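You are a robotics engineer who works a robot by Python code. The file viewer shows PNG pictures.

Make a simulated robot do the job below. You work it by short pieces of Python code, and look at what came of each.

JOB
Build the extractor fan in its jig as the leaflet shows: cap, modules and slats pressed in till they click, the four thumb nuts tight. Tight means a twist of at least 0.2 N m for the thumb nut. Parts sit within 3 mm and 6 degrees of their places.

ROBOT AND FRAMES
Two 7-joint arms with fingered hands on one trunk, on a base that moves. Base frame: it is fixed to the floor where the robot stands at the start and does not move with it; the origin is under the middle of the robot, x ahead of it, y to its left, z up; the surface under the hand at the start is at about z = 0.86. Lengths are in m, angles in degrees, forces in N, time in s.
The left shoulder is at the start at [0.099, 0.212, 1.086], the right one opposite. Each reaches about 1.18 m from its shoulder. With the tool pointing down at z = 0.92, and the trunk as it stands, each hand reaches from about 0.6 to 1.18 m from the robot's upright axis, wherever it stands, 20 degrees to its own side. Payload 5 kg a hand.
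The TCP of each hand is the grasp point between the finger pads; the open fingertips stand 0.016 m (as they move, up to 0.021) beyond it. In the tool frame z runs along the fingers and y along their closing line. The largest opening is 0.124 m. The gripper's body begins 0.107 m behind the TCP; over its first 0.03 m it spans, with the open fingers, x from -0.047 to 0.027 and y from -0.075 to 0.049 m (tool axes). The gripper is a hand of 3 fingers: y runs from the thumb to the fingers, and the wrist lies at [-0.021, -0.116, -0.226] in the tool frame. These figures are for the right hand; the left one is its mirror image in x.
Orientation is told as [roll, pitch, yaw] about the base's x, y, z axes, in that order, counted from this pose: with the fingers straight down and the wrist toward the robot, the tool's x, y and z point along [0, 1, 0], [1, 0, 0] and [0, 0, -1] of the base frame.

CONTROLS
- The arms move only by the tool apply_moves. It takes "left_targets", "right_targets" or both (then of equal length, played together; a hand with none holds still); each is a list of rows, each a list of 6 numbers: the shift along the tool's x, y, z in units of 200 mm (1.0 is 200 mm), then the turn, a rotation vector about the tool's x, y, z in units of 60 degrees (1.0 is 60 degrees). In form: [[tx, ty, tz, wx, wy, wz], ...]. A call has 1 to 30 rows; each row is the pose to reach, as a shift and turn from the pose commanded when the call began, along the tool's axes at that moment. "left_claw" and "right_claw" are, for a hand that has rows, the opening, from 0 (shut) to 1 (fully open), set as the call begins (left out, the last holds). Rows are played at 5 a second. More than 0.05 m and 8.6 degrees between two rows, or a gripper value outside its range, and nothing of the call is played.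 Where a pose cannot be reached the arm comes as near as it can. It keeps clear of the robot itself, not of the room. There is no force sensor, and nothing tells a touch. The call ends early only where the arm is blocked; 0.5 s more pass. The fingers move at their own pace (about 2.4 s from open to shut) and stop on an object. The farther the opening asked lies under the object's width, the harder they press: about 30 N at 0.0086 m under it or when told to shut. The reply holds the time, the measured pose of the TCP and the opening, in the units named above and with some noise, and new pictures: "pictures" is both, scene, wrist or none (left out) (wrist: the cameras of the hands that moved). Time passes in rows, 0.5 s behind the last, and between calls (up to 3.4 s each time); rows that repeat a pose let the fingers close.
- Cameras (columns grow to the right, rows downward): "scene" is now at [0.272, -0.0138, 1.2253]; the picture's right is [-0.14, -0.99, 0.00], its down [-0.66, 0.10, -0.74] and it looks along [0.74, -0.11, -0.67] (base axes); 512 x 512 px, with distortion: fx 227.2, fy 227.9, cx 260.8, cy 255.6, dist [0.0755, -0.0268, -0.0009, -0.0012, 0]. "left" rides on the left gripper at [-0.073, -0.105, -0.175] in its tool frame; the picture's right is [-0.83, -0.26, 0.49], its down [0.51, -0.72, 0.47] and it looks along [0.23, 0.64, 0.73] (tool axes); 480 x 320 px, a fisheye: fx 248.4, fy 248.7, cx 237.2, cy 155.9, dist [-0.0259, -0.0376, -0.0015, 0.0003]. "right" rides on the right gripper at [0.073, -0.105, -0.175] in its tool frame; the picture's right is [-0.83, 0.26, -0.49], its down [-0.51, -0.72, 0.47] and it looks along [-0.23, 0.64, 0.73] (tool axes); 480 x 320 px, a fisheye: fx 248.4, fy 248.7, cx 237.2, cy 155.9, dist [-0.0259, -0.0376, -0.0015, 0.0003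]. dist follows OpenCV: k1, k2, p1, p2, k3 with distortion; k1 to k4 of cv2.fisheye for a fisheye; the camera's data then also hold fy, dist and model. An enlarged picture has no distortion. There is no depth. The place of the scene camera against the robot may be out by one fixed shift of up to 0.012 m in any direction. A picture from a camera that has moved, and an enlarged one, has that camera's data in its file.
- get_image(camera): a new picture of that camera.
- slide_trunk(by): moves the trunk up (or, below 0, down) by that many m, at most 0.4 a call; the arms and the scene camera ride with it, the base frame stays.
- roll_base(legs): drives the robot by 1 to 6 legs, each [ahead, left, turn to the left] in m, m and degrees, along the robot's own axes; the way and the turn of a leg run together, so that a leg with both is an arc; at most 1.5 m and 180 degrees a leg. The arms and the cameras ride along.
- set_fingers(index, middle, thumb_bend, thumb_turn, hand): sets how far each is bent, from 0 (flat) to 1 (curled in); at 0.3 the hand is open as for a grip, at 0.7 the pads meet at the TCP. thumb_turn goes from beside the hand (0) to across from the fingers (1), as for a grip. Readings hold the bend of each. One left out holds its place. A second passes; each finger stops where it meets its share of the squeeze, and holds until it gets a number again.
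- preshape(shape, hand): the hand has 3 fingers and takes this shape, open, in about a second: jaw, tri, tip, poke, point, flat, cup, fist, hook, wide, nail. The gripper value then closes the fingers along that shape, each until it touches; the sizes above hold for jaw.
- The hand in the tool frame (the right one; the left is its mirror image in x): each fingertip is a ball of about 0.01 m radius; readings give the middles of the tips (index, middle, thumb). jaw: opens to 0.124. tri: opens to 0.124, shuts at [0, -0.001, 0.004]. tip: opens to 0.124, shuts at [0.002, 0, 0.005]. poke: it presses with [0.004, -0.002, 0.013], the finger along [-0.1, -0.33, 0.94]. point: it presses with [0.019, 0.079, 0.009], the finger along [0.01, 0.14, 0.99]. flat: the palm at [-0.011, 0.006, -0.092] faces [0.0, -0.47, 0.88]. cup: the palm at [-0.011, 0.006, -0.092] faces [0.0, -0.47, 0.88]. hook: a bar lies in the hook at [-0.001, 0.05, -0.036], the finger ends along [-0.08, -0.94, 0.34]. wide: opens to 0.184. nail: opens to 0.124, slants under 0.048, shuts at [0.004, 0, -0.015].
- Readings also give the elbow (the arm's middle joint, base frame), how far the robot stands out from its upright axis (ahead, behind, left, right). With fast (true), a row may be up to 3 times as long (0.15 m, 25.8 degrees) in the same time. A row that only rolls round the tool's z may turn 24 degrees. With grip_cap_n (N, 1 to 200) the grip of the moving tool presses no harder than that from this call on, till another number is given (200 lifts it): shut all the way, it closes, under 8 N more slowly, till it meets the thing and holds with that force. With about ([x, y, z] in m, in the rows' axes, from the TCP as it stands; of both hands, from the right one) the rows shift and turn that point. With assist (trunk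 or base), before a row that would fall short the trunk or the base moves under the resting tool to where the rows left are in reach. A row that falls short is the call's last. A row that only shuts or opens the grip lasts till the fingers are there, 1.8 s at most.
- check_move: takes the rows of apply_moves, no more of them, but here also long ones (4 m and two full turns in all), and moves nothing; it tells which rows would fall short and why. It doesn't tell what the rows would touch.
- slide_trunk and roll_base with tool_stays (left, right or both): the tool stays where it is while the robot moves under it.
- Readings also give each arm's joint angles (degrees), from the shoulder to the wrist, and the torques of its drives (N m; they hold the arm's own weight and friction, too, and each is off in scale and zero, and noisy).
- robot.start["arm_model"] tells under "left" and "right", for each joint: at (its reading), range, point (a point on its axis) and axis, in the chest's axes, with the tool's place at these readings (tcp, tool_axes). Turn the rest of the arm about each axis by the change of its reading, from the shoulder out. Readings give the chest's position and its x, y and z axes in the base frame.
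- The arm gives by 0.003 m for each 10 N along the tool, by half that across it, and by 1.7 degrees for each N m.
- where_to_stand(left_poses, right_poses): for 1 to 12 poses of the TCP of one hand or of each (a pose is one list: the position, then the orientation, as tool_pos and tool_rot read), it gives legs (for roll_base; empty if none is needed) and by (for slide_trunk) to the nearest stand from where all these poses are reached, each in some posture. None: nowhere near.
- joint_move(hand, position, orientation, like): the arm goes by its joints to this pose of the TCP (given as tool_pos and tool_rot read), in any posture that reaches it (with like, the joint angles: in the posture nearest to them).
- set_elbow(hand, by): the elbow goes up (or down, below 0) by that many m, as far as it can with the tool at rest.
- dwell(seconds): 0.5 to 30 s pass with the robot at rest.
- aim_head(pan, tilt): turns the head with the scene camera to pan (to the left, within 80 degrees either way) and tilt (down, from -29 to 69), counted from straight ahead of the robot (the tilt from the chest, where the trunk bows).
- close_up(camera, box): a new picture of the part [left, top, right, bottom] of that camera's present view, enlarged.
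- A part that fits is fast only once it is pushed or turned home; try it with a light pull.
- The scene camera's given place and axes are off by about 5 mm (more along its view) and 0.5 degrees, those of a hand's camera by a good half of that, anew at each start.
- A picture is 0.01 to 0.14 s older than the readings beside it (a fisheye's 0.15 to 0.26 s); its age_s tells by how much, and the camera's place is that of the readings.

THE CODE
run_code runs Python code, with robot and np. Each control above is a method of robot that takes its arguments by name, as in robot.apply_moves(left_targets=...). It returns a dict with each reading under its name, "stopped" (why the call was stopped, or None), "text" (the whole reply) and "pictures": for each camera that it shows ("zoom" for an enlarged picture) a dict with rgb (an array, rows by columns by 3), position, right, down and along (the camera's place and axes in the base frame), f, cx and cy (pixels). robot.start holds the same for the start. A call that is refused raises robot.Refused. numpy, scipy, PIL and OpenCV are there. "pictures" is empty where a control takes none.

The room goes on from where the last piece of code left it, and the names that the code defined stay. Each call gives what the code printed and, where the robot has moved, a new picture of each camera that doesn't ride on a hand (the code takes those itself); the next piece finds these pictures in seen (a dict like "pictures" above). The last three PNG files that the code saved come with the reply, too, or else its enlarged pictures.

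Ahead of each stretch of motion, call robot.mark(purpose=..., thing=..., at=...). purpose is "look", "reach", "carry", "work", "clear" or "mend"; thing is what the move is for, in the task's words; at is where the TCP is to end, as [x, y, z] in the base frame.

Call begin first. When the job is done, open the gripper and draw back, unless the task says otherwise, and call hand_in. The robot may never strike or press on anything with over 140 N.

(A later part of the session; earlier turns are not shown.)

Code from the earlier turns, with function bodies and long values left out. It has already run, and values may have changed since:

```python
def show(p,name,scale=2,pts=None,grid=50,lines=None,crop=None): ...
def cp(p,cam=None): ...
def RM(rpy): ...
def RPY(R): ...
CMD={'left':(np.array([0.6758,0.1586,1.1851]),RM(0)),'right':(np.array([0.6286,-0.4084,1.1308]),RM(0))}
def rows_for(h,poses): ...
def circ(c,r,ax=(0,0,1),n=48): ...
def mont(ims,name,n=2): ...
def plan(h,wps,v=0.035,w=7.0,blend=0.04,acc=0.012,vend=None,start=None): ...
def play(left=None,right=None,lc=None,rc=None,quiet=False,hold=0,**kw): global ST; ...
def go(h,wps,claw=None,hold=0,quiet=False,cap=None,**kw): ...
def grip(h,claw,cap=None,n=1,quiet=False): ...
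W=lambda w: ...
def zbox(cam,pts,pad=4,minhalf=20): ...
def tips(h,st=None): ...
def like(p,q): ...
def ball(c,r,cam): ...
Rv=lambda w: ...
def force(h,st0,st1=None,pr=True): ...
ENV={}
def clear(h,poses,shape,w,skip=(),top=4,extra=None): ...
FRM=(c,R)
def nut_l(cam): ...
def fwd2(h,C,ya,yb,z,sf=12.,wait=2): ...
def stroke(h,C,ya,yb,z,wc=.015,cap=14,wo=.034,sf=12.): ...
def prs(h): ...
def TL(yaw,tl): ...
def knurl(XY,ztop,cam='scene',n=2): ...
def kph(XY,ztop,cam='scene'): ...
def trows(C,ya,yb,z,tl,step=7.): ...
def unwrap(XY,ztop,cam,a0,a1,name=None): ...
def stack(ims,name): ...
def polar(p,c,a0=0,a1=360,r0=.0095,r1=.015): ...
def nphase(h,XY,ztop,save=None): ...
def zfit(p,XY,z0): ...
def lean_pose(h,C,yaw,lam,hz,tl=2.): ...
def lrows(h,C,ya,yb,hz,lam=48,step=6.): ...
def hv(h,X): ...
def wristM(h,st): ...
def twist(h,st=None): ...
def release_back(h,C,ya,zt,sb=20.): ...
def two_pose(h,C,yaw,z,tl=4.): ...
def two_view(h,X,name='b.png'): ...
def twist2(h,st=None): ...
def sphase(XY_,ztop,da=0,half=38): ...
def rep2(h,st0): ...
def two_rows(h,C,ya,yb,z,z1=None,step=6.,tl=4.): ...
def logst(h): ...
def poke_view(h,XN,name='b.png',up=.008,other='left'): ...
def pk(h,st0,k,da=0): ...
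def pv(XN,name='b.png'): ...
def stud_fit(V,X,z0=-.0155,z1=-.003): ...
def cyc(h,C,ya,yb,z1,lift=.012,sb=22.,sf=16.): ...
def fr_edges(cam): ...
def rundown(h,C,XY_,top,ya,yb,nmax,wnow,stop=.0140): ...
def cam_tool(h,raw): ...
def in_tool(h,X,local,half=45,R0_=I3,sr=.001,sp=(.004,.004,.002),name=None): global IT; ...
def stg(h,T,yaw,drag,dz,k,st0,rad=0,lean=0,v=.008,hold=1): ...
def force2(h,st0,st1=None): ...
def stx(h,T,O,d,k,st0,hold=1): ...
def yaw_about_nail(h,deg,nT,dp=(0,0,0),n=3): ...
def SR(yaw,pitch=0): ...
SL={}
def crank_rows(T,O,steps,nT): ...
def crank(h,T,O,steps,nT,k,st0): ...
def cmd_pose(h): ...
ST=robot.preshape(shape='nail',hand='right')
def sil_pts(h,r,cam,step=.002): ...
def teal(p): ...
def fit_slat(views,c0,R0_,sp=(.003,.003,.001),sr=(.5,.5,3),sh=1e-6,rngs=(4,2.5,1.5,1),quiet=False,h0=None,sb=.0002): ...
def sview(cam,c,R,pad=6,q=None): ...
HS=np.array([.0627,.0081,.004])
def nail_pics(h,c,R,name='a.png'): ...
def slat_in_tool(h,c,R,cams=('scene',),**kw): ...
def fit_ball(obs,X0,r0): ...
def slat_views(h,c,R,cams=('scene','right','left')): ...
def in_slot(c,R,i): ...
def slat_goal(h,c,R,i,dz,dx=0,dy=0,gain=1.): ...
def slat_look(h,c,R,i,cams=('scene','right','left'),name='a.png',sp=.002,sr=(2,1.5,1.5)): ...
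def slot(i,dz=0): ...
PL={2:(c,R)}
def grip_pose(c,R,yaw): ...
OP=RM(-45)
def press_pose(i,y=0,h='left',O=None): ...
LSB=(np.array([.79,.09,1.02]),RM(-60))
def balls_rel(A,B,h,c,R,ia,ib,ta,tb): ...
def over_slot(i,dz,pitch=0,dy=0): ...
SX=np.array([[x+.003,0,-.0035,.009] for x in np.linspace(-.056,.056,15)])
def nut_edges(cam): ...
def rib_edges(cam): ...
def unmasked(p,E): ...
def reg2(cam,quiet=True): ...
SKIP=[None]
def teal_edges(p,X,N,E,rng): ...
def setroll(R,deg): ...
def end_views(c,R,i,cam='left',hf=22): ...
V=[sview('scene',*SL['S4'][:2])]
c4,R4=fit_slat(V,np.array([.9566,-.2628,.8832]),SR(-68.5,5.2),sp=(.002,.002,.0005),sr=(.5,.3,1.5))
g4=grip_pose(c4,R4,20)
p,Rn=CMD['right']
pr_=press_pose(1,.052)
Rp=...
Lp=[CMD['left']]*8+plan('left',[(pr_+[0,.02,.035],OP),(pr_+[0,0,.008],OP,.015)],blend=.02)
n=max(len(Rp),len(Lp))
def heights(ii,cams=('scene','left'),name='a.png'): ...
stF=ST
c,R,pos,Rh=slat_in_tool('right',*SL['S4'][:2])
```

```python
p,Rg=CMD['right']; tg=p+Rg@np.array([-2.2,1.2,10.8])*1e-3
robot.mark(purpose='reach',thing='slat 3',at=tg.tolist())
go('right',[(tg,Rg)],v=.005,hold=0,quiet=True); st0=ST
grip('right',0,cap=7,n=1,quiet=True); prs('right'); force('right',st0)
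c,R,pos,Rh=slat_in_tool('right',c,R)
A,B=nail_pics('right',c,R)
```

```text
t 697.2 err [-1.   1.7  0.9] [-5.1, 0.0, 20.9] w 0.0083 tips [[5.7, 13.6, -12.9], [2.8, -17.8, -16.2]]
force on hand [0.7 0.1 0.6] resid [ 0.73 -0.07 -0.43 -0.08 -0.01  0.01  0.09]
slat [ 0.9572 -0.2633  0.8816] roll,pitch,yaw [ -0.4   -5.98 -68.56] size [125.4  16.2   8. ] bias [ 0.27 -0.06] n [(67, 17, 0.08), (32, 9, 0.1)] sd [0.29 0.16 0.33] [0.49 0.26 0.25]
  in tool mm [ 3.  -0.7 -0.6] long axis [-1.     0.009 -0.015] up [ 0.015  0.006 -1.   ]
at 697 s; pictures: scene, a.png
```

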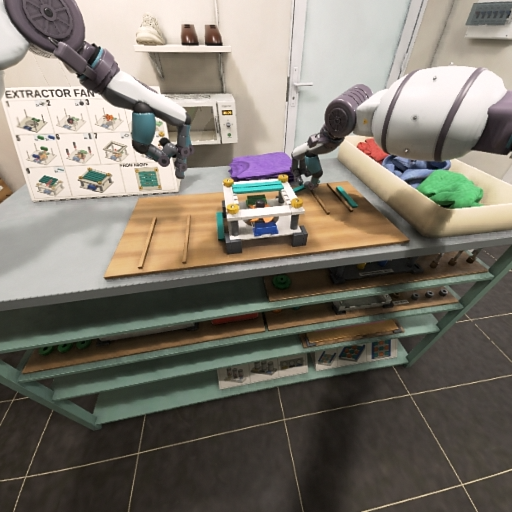

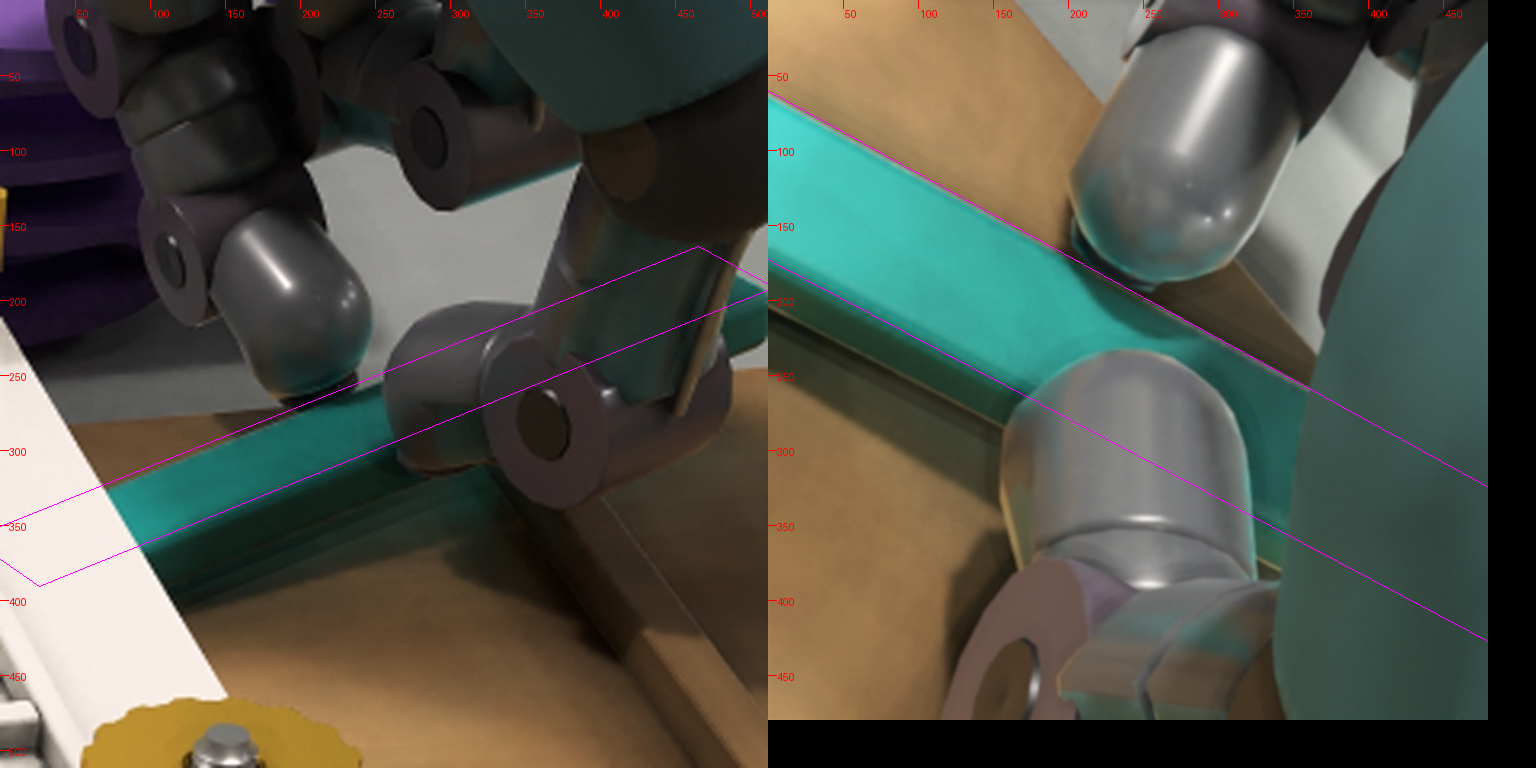

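```python
robot.mark(purpose='mend',thing='slat 3 (deeper grip)',at=(tg+[0,0,-.002]).tolist())
tg=tg+Rg@np.array([-.2,0,2.0])*1e-3
play(right=[CMD['right'],CMD['right'],(tg,Rg)],rc=W(.014),quiet=True,grip_cap_n=7)
grip('right',0,cap=7,n=1,quiet=True); prs('right'); force('right',st0)
c,R,pos,Rh=slat_in_tool('right',c,R)
A,B=nail_pics('right',c,R)
```

```text
t 700.0 err [-0.1  1.6 -0.2] [-5.1, 0.0, 20.9] w 0.0099 tips [[6.2, 15.2, -14.1], [3.3, -17.1, -16.0]]
force on hand [ 0.  -0.   0.4] resid [ 0.21  0.29 -0.17  0.47 -0.05 -0.01  0.06]
slat [ 0.9586 -0.2637  0.8812] roll,pitch,yaw [ -0.58  -5.98 -67.28] size [125.4  16.2   8. ] bias [ 0.34 -0.14] n [(68, 17, 0.08), (31, 6, 0.11)] sd [0.27 0.15 0.31] [0.49 0.28 0.24]
  in tool mm [ 3.6  0.9 -0.4] long axis [-0.999  0.032 -0.015] up [ 0.016  0.007 -1.   ]
at 700 s; pictures: scene, a.png
```

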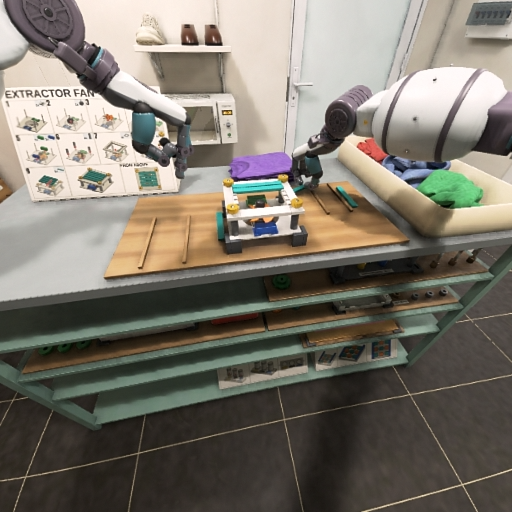

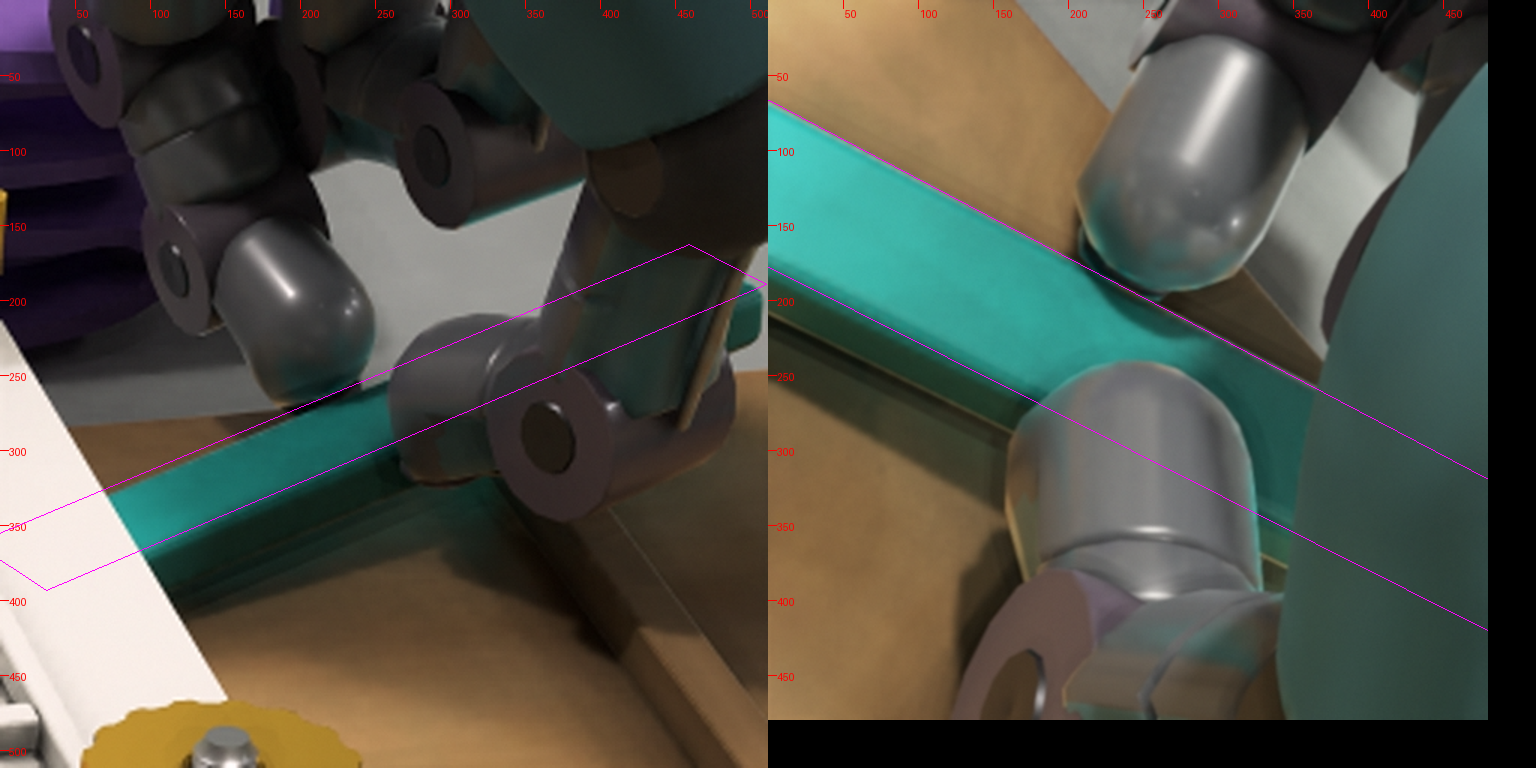

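```python
for i in PL: ENV['slat%d'%i]=('b',PL[i][0],PL[i][1],HS)
for k in ('S1','S3','S4'): ENV.pop(k,None)
OS=RM([2.0,0,-1.0]); OFF=np.array([.0045,-.0025,-.0030])
pp,Rp_=over_slot(0,.010,-5); print(pp,RPY(Rp_))
robot.mark(purpose='carry',thing='slat 3',at=over_slot(0,.002)[0].tolist())
p0,Rg=CMD['right']
w=[(p0+[0,0,.025],Rg,.008),(p0+[-.02,0,.13],RM([-2,-2,14])),(pp+[.02,-.025,.04],Rp_),(pp+[0,0,.022],Rp_),(pp,Rp_,.012)]
rows=plan('right',w,v=.03,blend=.03); print(len(rows),robot.check_move(right_targets=rows_for('right',rows))['text'].split('\n')[0])
print(clear('right',rows[4:-3],'nail',.011,skip=('board',),extra=SX))
play(right=rows,hold=2,quiet=True); prs('right'); st0=ST
c,R=slot(0,.010); V=slat_views('right',c,R); c,R=fit_slat(V,c,setroll(R,-6),sp=.003,sr=(1,3,2),rngs=(5,3,2,1.3,.8)); in_slot(c,R,0)
c,R=slat_look('right',c,R,0,sr=(1,1.5,1.5)); end_views(c,R,0)
```

```text
[ 0.7719 -0.0931  0.9759] [ 2.2189 -4.9952 -1.0042]
18 every row is in reach
studBR 16.6 (row 7, [ 0.    -0.019  0.011]); nutBR 17.2 (row 7, [ 0.    -0.019  0.011]); slat2 19.2 (row 10, [0.003 0.019 0.011]); slat1 19.9 (row 10, [0.003 0.019 0.011])
t 704.2 err [-1.6  0.4  0.2] [1.8, -5.1, -0.6] w 0.0098 tips [[6.2, 15.2, -14.1], [3.3, -17.1, -16.0]]
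slat [ 0.7681 -0.0892  0.9797] roll,pitch,yaw [-5.9   0.23 92.18] size [125.4  16.2   8. ] bias [-0.18  0.05 -0.13] n [(19, 17, 0.21), (39, 9, 0.06), (68, 22, 0.42)] sd [0.25 0.21 0.35] [0.95 0.32 0.18]
  off slot mm [ 0.94  1.35 11.17] left end x,z [ 0.24 10.99] right end [ 1.63 11.34] yaw 0.67 roll -5.9
slat [ 0.768  -0.0891  0.9799] roll,pitch,yaw [-5.78  0.31 92.24] size [125.4  16.2   8. ] bias [-0.22  0.01 -0.07] n [(19, 17, 0.15), (39, 9, 0.08), (66, 22, 0.35)] sd [0.23 0.2  0.28] [0.94 0.27 0.17]
  off slot mm [ 0.84  1.44 11.38] left end x,z [ 0.08 11.13] right end [ 1.6  11.64] yaw 0.73 roll -5.8
reg left [-0.3 -1.3 -1.8] [-0.11  0.13  0.33] 149 128
at 704 s; pictures: scene, a.png, b.png
```

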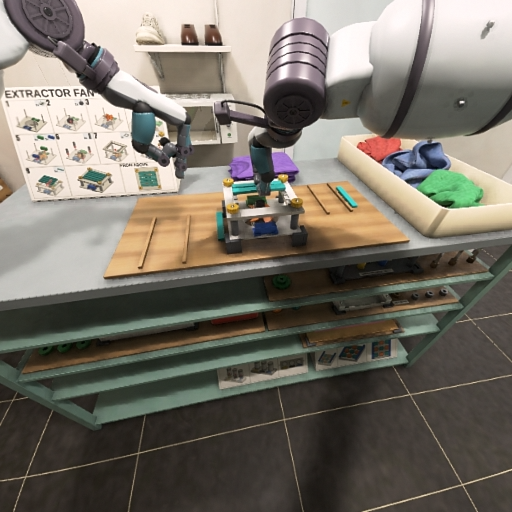

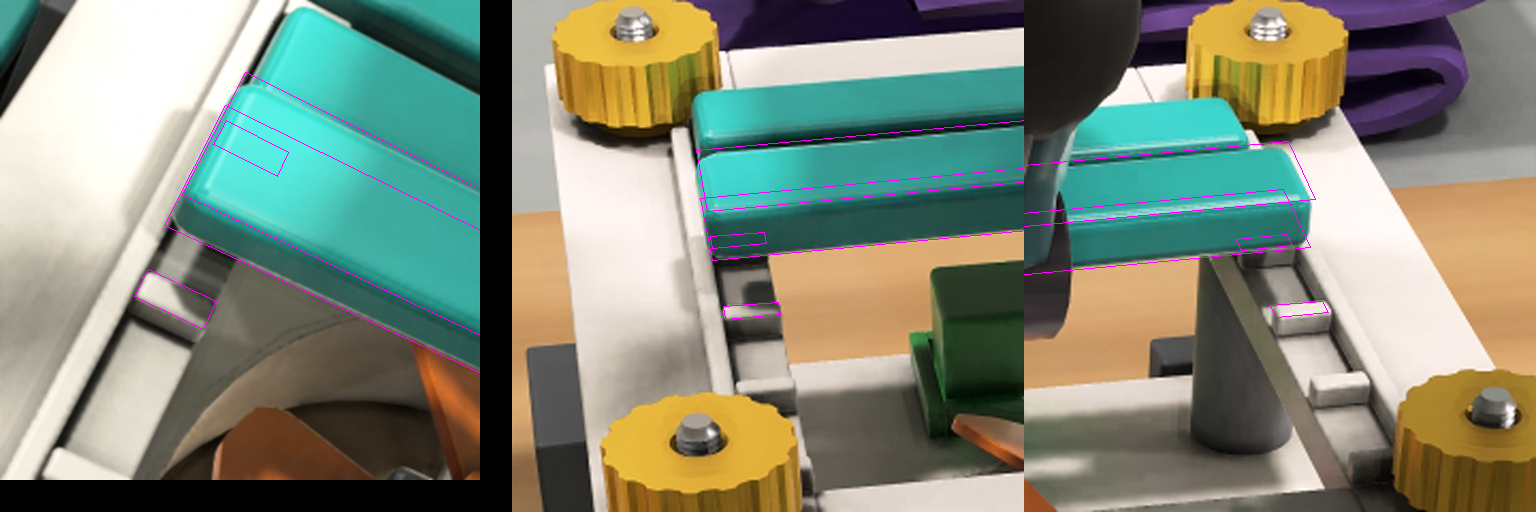

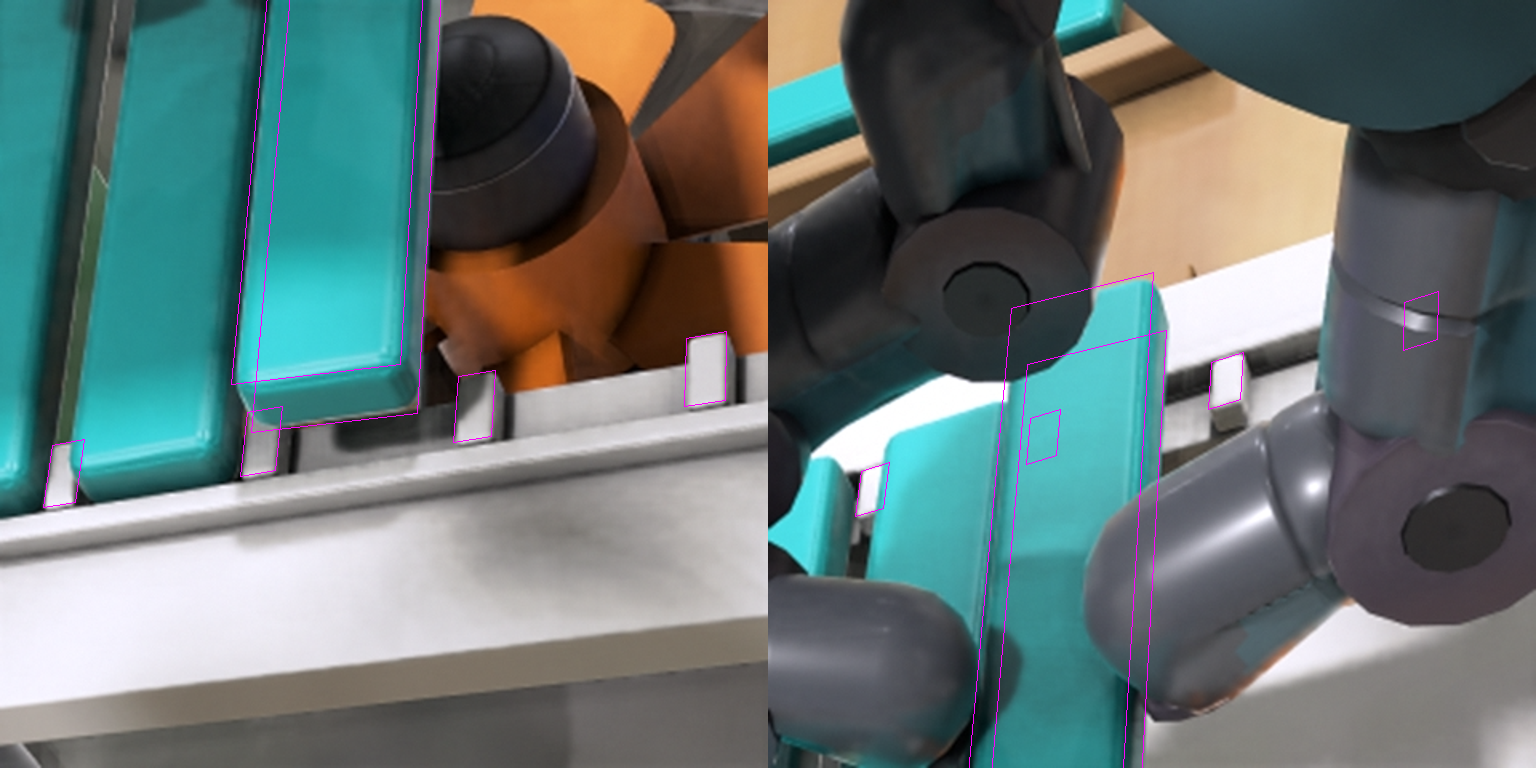

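```python
g,(c,R)=slat_goal('right',c,R,0,.006,dx=-.0003,gain=.9)
go('right',[(g[0],g[1])],v=.004,hold=2,quiet=True); st0=ST
c,R=slat_look('right',c,setroll(R,-6),0,sr=(1,1.5,1.5)); end_views(c,R,0)
```

```text
slat [ 0.7679 -0.0906  0.9752] roll,pitch,yaw [-5.71  0.04 91.7 ] size [125.4  16.2   8. ] bias [-0.21  0.01 -0.11] n [(64, 20, 0.13), (42, 12, 0.08), (62, 23, 0.13)] sd [0.2  0.17 0.2 ] [0.93 0.18 0.16]
  off slot mm [ 0.68 -0.03  6.7 ] left end x,z [0.47 6.72] right end [0.88 6.68] yaw 0.20 roll -5.7
reg left [-0.5 -1.6 -1.7] [-0.11  0.09  0.35] 151 125
at 705 s; pictures: scene, a.png, b.png
```

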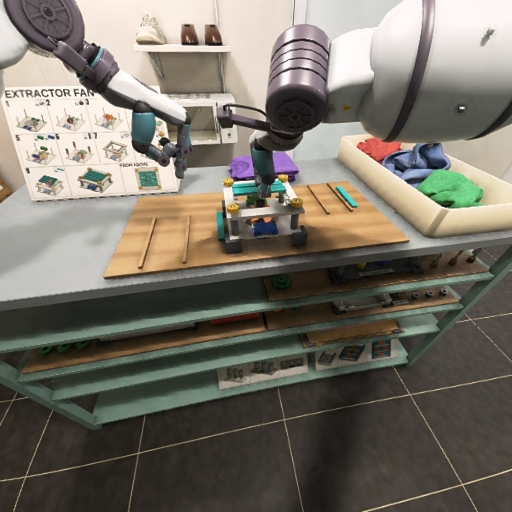

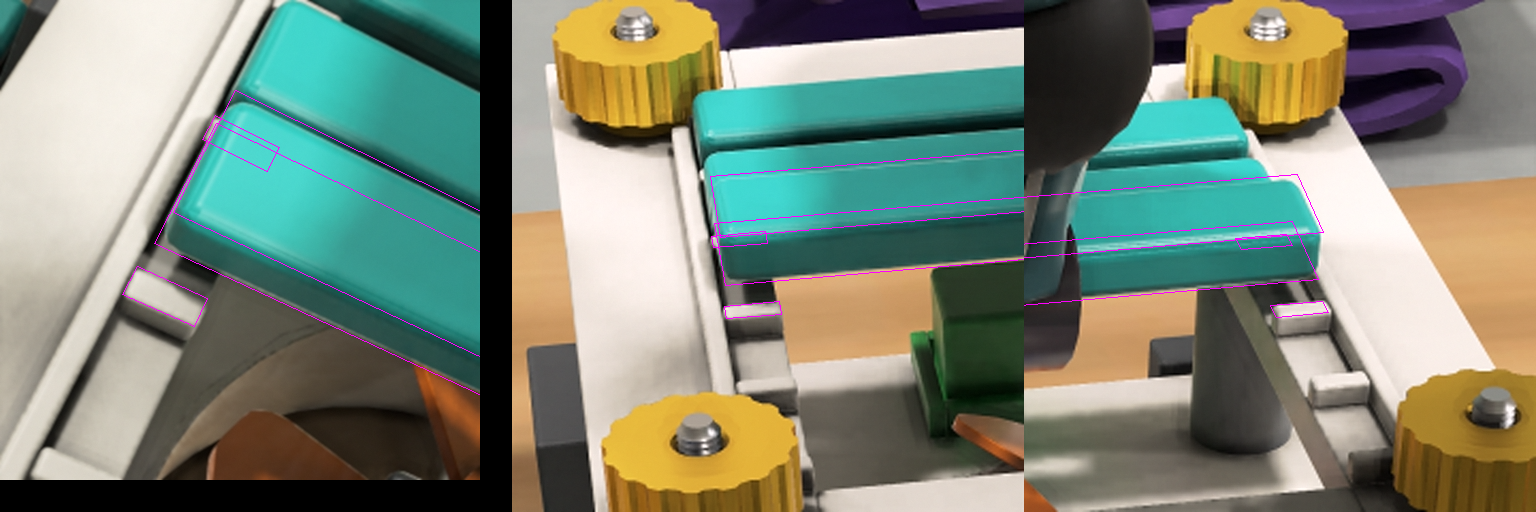

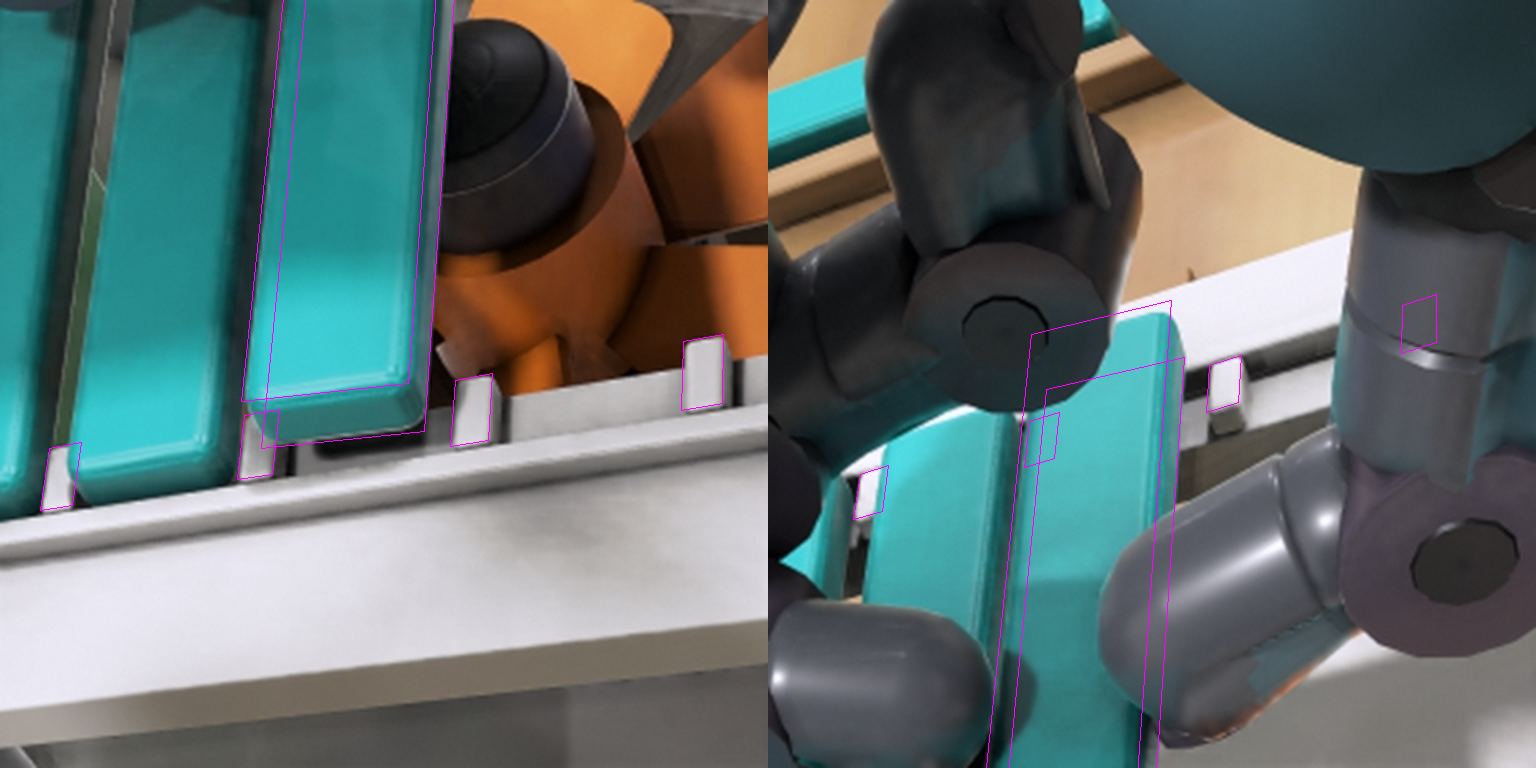

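```python
p,Rg=CMD['right']; d=np.array([-.0008,0,-.0042]); Rn=Rv(np.radians([0,0,-.15]))@Rg
go('right',[(p+d*[1,1,.25],Rn),(p+d,Rn)],v=.003,blend=.001,hold=1,quiet=True); force('right',st0); prs('right')
c,R=slat_look('right',c+d*.85,setroll(R,-6),0,sr=(1,1.5,1.5))
```

```text
force on hand [-1.  -0.2  1.8] resid [ 0.62  0.75 -0.35  0.19  0.01 -0.07  0.02]
t 705.8 err [-0.6  0.6  2.1] [2.3, -5.1, -1.6] w 0.0098 tips [[6.2, 15.2, -14.1], [3.3, -17.1, -16.0]]
slat [ 0.7674 -0.0904  0.9714] roll,pitch,yaw [-5.75 -0.92 91.04] size [125.4  16.2   8. ] bias [-0.08 -0.24 -0.12] n [(65, 24, 0.12), (42, 13, 0.11), (79, 11, 0.17)] sd [0.15 0.15 0.21] [0.98 0.22 0.17]
  off slot mm [0.26 0.17 2.85] left end x,z [0.74 3.86] right end [-0.22  1.83] yaw -0.46 roll -5.7
at 706 s; pictures: scene, a.png
```

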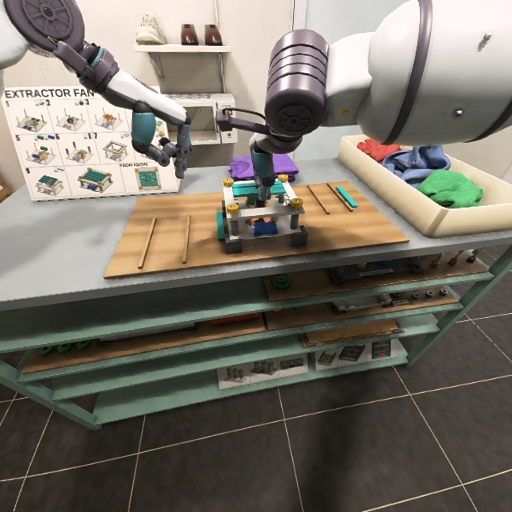

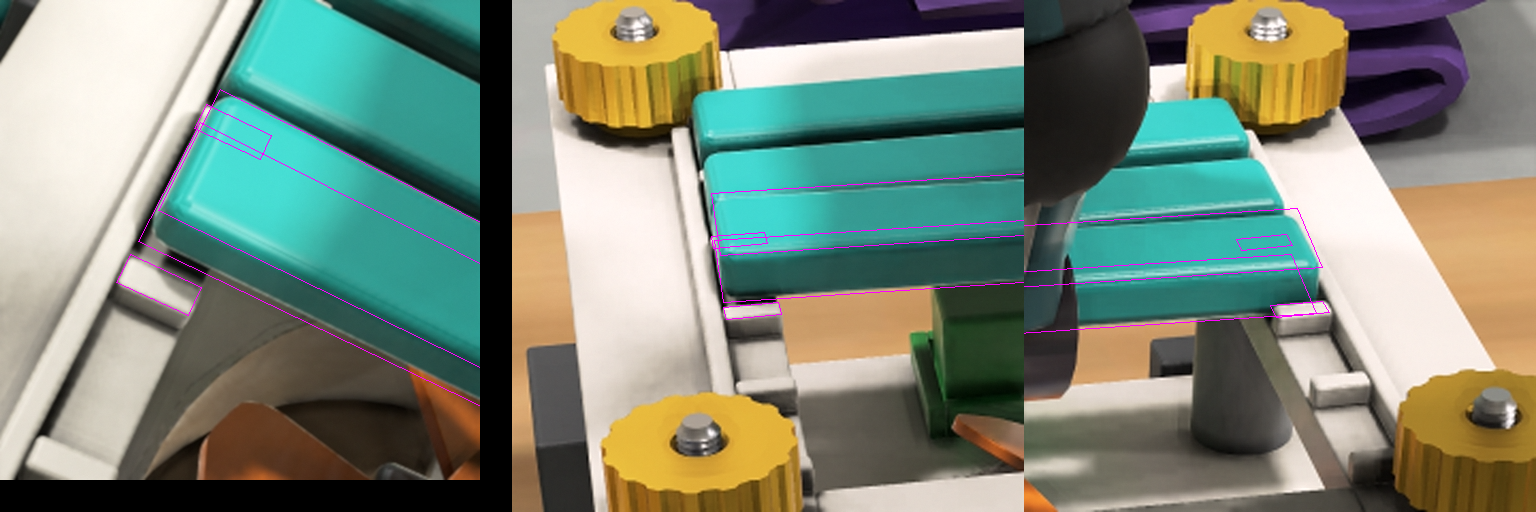

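```python
p,Rg=CMD['right']; Rn=Rv(np.radians([0,0,.5]))@Rg; p=p+[-.0006,-.0002,.0005]
go('right',[(p,Rn)],v=.002,quiet=True)
robot.mark(purpose='clear',thing='slat 3',at=(p+[0,0,.04]).tolist())
go('right',[(p+[0,0,.001],Rn)],claw=W(.020),v=.002,hold=2,quiet=True,cap=200); prs('right')
c,R=slat_look('right',slot(0,.002)[0],slot(0)[1],0,sr=(2,1.5,1))
```

```text
t 707.4 err [-0.1  0.9  0.6] [2.3, -5.1, -1.2] w 0.018 tips [[4.6, 19.5, -14.0], [2.7, -20.8, -15.8]]
slat [ 0.7669 -0.0907  0.9704] roll,pitch,yaw [-0.23 -0.03 91.46] size [125.4  16.2   8. ] bias [-0.03  0.02 -0.05] n [(68, 30, 0.11), (47, 17, 0.06), (111, 26, 0.08)] sd [0.12 0.11 0.18] [1.48 0.16 0.11]
  off slot mm [-0.29 -0.08  1.86] left end x,z [-0.24  1.95] right end [-0.34  1.77] yaw -0.05 roll -0.2
at 707 s; pictures: scene, a.png
```

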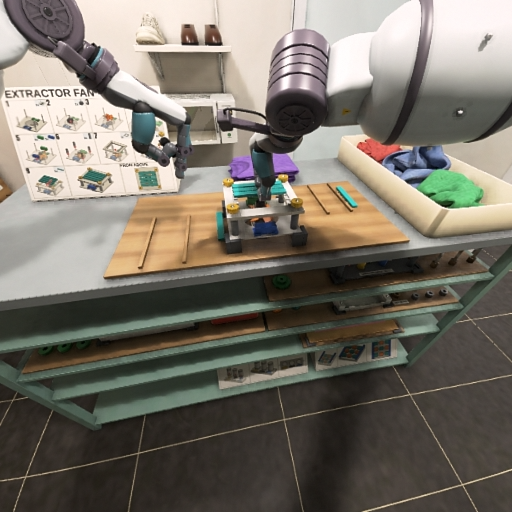

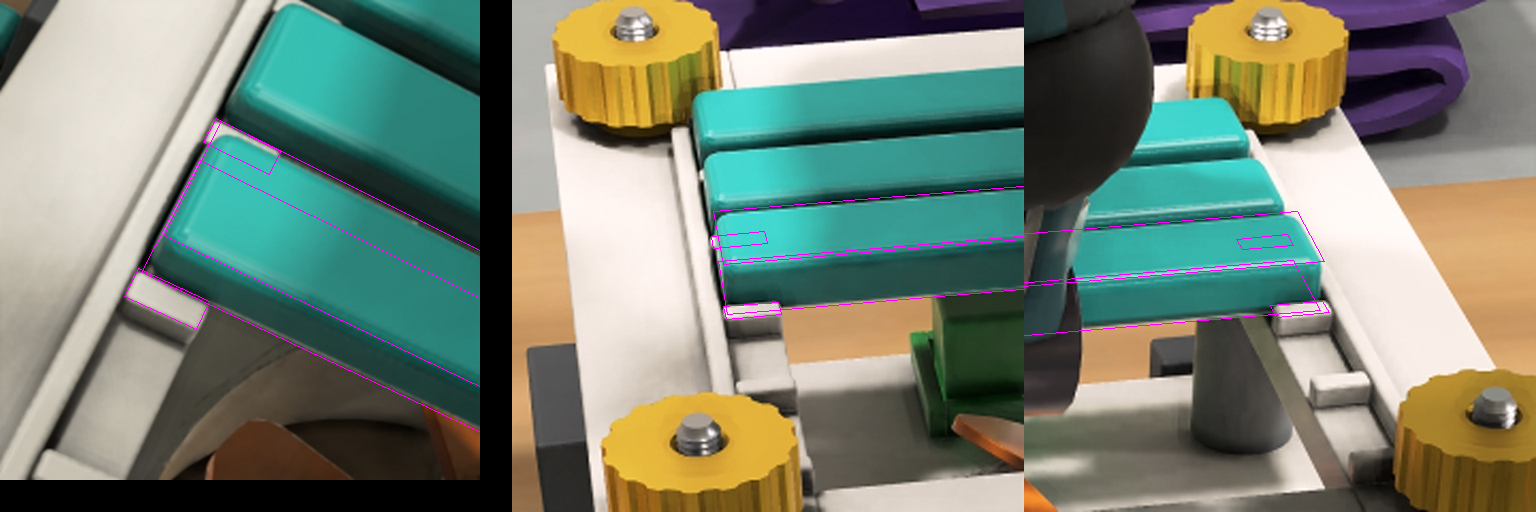

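```python
PL[0]=(c,R)
V=[sview('scene',*SL['S2'][:2])]; c2,R2=fit_slat(V,np.array([.8815,-.3782,.877]),SR(0.1),sp=(.002,.002,.0003),sr=(.3,.3,1.5)); SL['S2']=(c2,R2,HS)
PT={'right':np.array([.019,.079,.009]),'left':np.array([-.019,.079,.009])}
O2=RM(-83); d2=c2+R2@np.array([-.03,0,.004]); t2=d2-O2@PT['right']; print(t2)
p,Rn=CMD['right']; pr_=press_pose(0,0)+[.001,0,0]
robot.mark(purpose='reach',thing='slat 4 (right hand), slat 3 to press (left hand)',at=t2.tolist())
Rp=plan('right',[(p+[0,0,.02],Rn,.012),(p+[.005,-.03,.05],0),(np.r_[.82,-.30,1.02],-45),(t2+[0,0,.045],O2)],blend=.03)
Lp=[CMD['left']]*10+plan('left',[(pr_+[0,.03,.035],OP),(pr_+[0,0,.008],OP,.015)],blend=.02)
n=max(len(Rp),len(Lp)); Lp=(Lp+[Lp[-1]]*n)[:n]; Rp=(Rp+[Rp[-1]]*n)[:n]
print(n,clear('right',Rp[3:],'nail',.021,skip=('board',)),robot.check_move(left_targets=rows_for('left',Lp),right_targets=rows_for('right',Rp))['text'].split('\n')[0])
kp=lambda h,P:[P[0]+P[1]@np.array(v)*1 for v in ([[-.021,-.116,-.226],[.073,-.105,-.18],[0,-.03,-.1]] if h=='right' else [[.021,-.116,-.226],[-.073,-.105,-.18],[0,-.03,-.1]])]
print([round(min(np.linalg.norm(a-b) for a in kp('left',l) for b in kp('right',r)),3) for l,r in zip(Lp,Rp)])
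```

```text
slat [ 0.8794 -0.3776  0.8769] roll,pitch,yaw [-0.01  0.18 -0.27] size [125.4  16.2   8. ] bias [-0.06] n [(156, 34, 0.01)] sd [0.52 0.3  0.29] [0.29 0.11 0.14]
[ 0.8209 -0.3014  0.89  ]
19 nutBR 26.1 (row 1, [0.003 0.024 0.011]); slat2 27.0 (row 0, [0.003 0.024 0.011]); slat1 27.1 (row 0, [0.003 0.024 0.011]); studBR 28.4 (row 1, [0.003 0.024 0.011]) every row is in reach
[np.float64(0.179), np.float64(0.179), np.float64(0.186), np.float64(0.201), np.float64(0.217), np.float64(0.228), np.float64(0.239), np.float64(0.254), np.float64(0.273), np.float64(0.29), np.float64(0.285), np.float64(0.267), np.float64(0.241), np.float64(0.22), np.float64(0.191), np.float64(0.171), np.float64(0.16), np.float64(0.154), np.float64(0.15)]
at 707 s; pictures: scene, 3543_zoom.png
```

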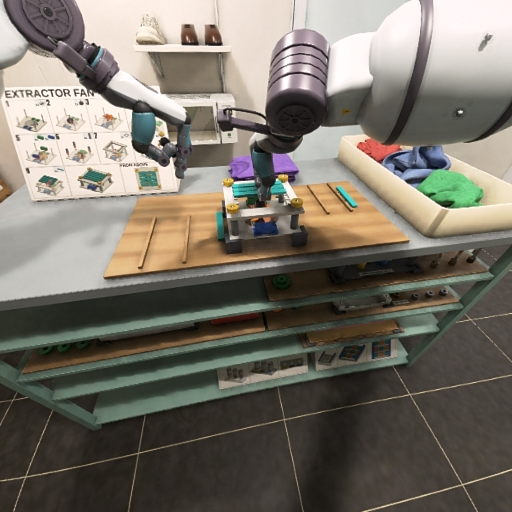

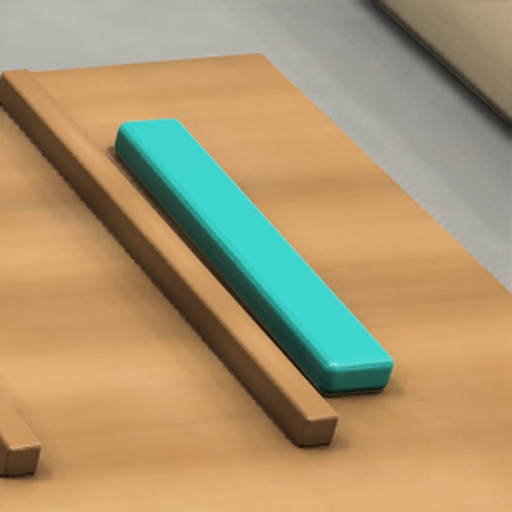

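```python
O2=RM(-40); t2=d2-O2@PT['right']; print(t2)
Rp=plan('right',[(p+[0,0,.02],Rn,.012),(p+[.005,-.03,.05],0),(np.r_[.775,-.31,1.02],-28),(t2+[0,0,.04],O2)],blend=.03)
Lp=[CMD['left']]*7+plan('left',[(pr_+[0,.03,.035],OP),(pr_+[0,0,.008],OP,.015)],blend=.02)
n=max(len(Rp),len(Lp)); Lp=(Lp+[Lp[-1]]*n)[:n]; Rp=(Rp+[Rp[-1]]*n)[:n]
print(n,clear('right',Rp[3:],'nail',.021,skip=('board',)),robot.check_move(left_targets=rows_for('left',Lp),right_targets=rows_for('right',Rp))['text'].split('\n')[0])
print(min(round(min(np.linalg.norm(a-b) for a in kp('left',l) for b in kp('right',r)),3) for l,r in zip(Lp,Rp)))
play(left=Lp,right=Rp,grip_cap_n=200,quiet=True); prs('left'); prs('right'); stF=ST
heights([0],('scene',))
robot.mark(purpose='work',thing='slat 3 (press till it clicks)',at=pr_.tolist())
go('left',[(pr_+[.002,0,-.018],OP)],v=.008,hold=0,quiet=True,cap=200); print(force2('left',stF)[0].round(1)); heights([0],('scene',))
```

```text
[ 0.7767 -0.3413  0.89  ]
16 slat1 27.1 (row 0, [0.003 0.024 0.011]); slat2 27.5 (row 0, [0.003 0.024 0.011]); nutBR 31.2 (row 1, [0.003 0.024 0.011]); battR1 32.8 (row 9, [0.003 0.024 0.011]) every row is in reach
0.158
t 711.0 err [ 1.7 -1.   2.2] [-0.1, -0.2, -44.8] w 0.0 tips [[-3.2, 1.3, 3.4], [-8.1, -4.0, -49.5]]
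t 711.0 err [-1.2  0.5 -0.3] [-0.5, 0.0, -39.5] w 0.0205 tips [[4.6, 19.5, -14.0], [2.7, -20.8, -15.8]]
0  off slot mm [-0.31  0.23  2.1 ] left end x,z [-0.24  1.9 ] right end [-0.37  2.29] yaw -0.06 roll 0.1
[ 5.2 -0.  26.8]
0  off slot mm [-0.45  0.16  1.04] left end x,z [-0.38  0.89] right end [-0.51  1.18] yaw -0.06 roll 0.0
at 712 s; pictures: scene, a.png
```

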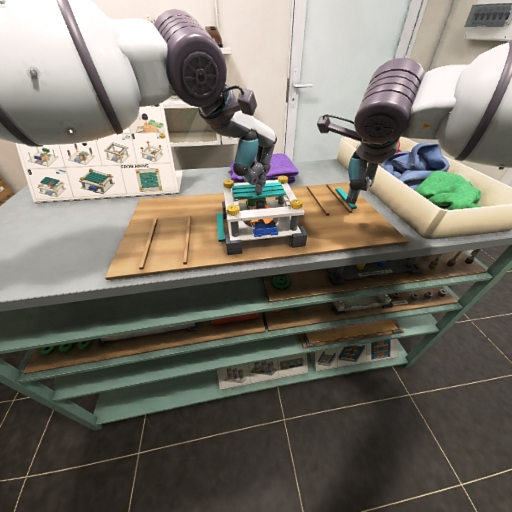

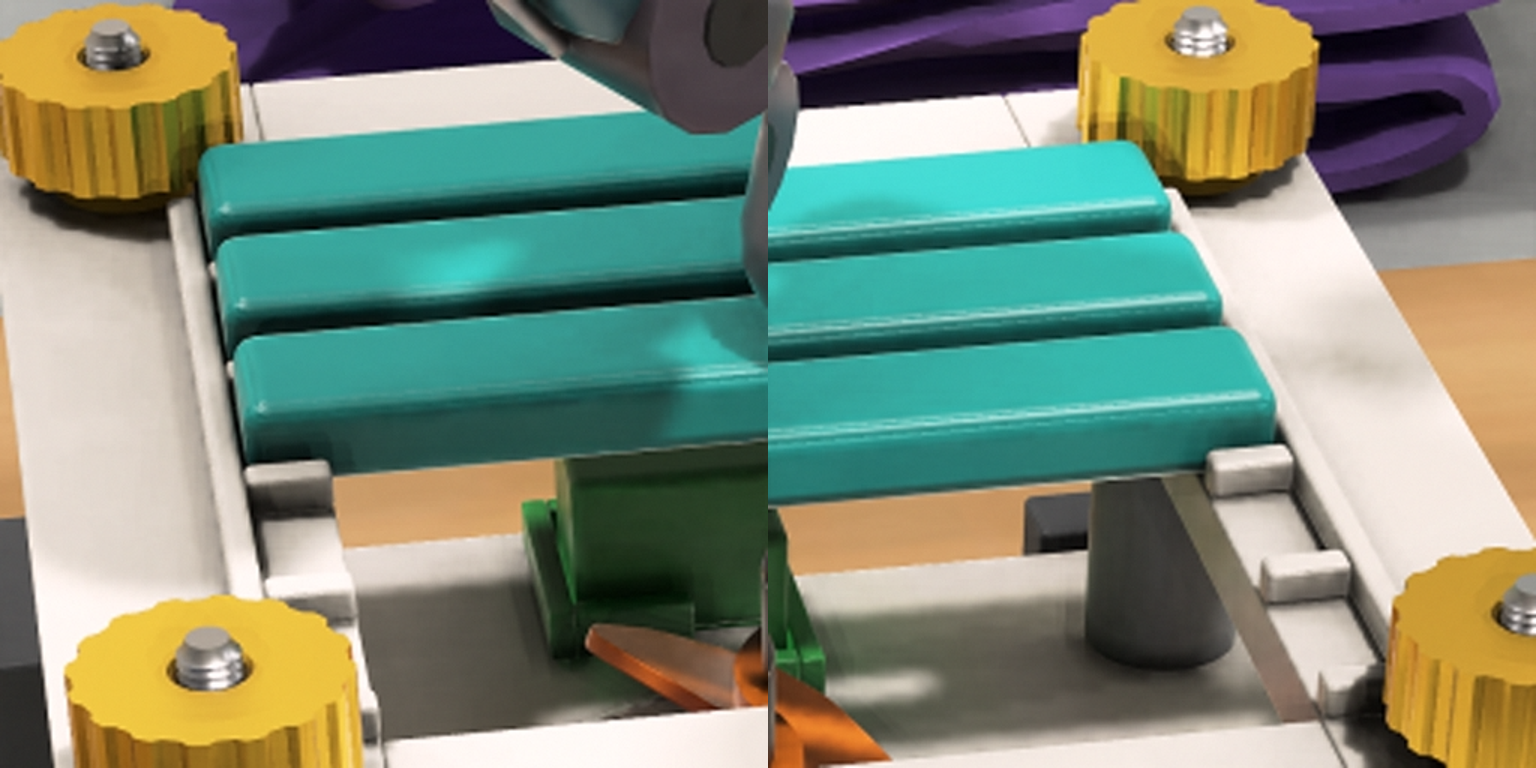

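```python
cL,RL=fit_slat([sview('scene',ENV['slatL'][1],ENV['slatL'][2])],np.array([.7866,.017,.877]),SR(1.5),sp=(.003,.002,.0003),sr=(.3,.3,1.5)); SL['SL']=(cL,RL,HS)
OL2=RM(-30); dL=cL+RL@np.array([.03,.001,.004]); tL=dL-OL2@PT['left']; print(tL)
robot.mark(purpose='reach',thing='slat 5 (left hand), slat 4 (right hand)',at=tL.tolist())
Lp=plan('left',[(pr_+[0,0,.02],OP,.02),(pr_+[0,.03,.045],OP),(tL+[0,0,.13],OL2),(tL+[0,0,.04],OL2)],blend=.03)
print(clear('left',Lp[4:],'tip',.0,skip=('board',)),robot.check_move(left_targets=rows_for('left',Lp))['text'].split('\n')[0])
play(left=Lp,quiet=True)
ST=robot.preshape(shape='point',hand='right'); logst('right'); ST=robot.preshape(shape='point',hand='left'); logst('left')
prs('left'); prs('right'); print(ST['left_bend'],ST['right_bend'])
heights([1,0],('scene',),name='b.png')
mont([show(p,None,1.5,lines=[ball(tips(h)[0],.0095,p['position']),circ(d,.002)],grid=0) for h,d in(('left',dL),('right',d2)) for p in [cp(zbox('scene',[d+[0,0,.04]],minhalf=32))]],'a.png')
```

```text
slat [0.7845 0.0166 0.877 ] roll,pitch,yaw [0.   0.02 1.42] size [125.4  16.2   8. ] bias [-0.02] n [(139, 19, 0.05)] sd [0.73 0.06 0.3 ] [0.3  0.29 0.08]
[0.7556 0.0743 0.89  ]
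battR 34.1 (row 6, [-0.    -0.014  0.011]); slat1 39.0 (row 0, [-0.002  0.014  0.011]); rail1 42.6 (row 0, [-0.002  0.014  0.011]); ribs1 43.0 (row 0, [-0.002  0.014  0.011]) every row is in reach
t 718.0 err [ 0.2 -2.7  1.2] [-0.2, -0.2, -29.9] w 0.0 tips [[-19.2, 79.5, -1.2], [-24.9, 39.2, -33.2]]
t 718.0 err [-1.1  0.5  0.2] [-0.5, 0.0, -39.5] w 0.0 tips [[19.1, 77.8, 0.4], [23.9, 36.6, -32.8]]
[0.28, 0.97, 1.0, 0.61] [0.28, 1.0, 0.99, 0.86]
1  off slot mm [ 0.06 -0.13  0.69] left end x,z [0.11 0.91] right end [0.01 0.47] yaw -0.05 roll 0.0
0  off slot mm [-0.42  0.05  1.01] left end x,z [-0.34  1.02] right end [-0.5   1.01] yaw -0.08 roll 0.0
at 718 s; pictures: scene, b.png, a.png
```

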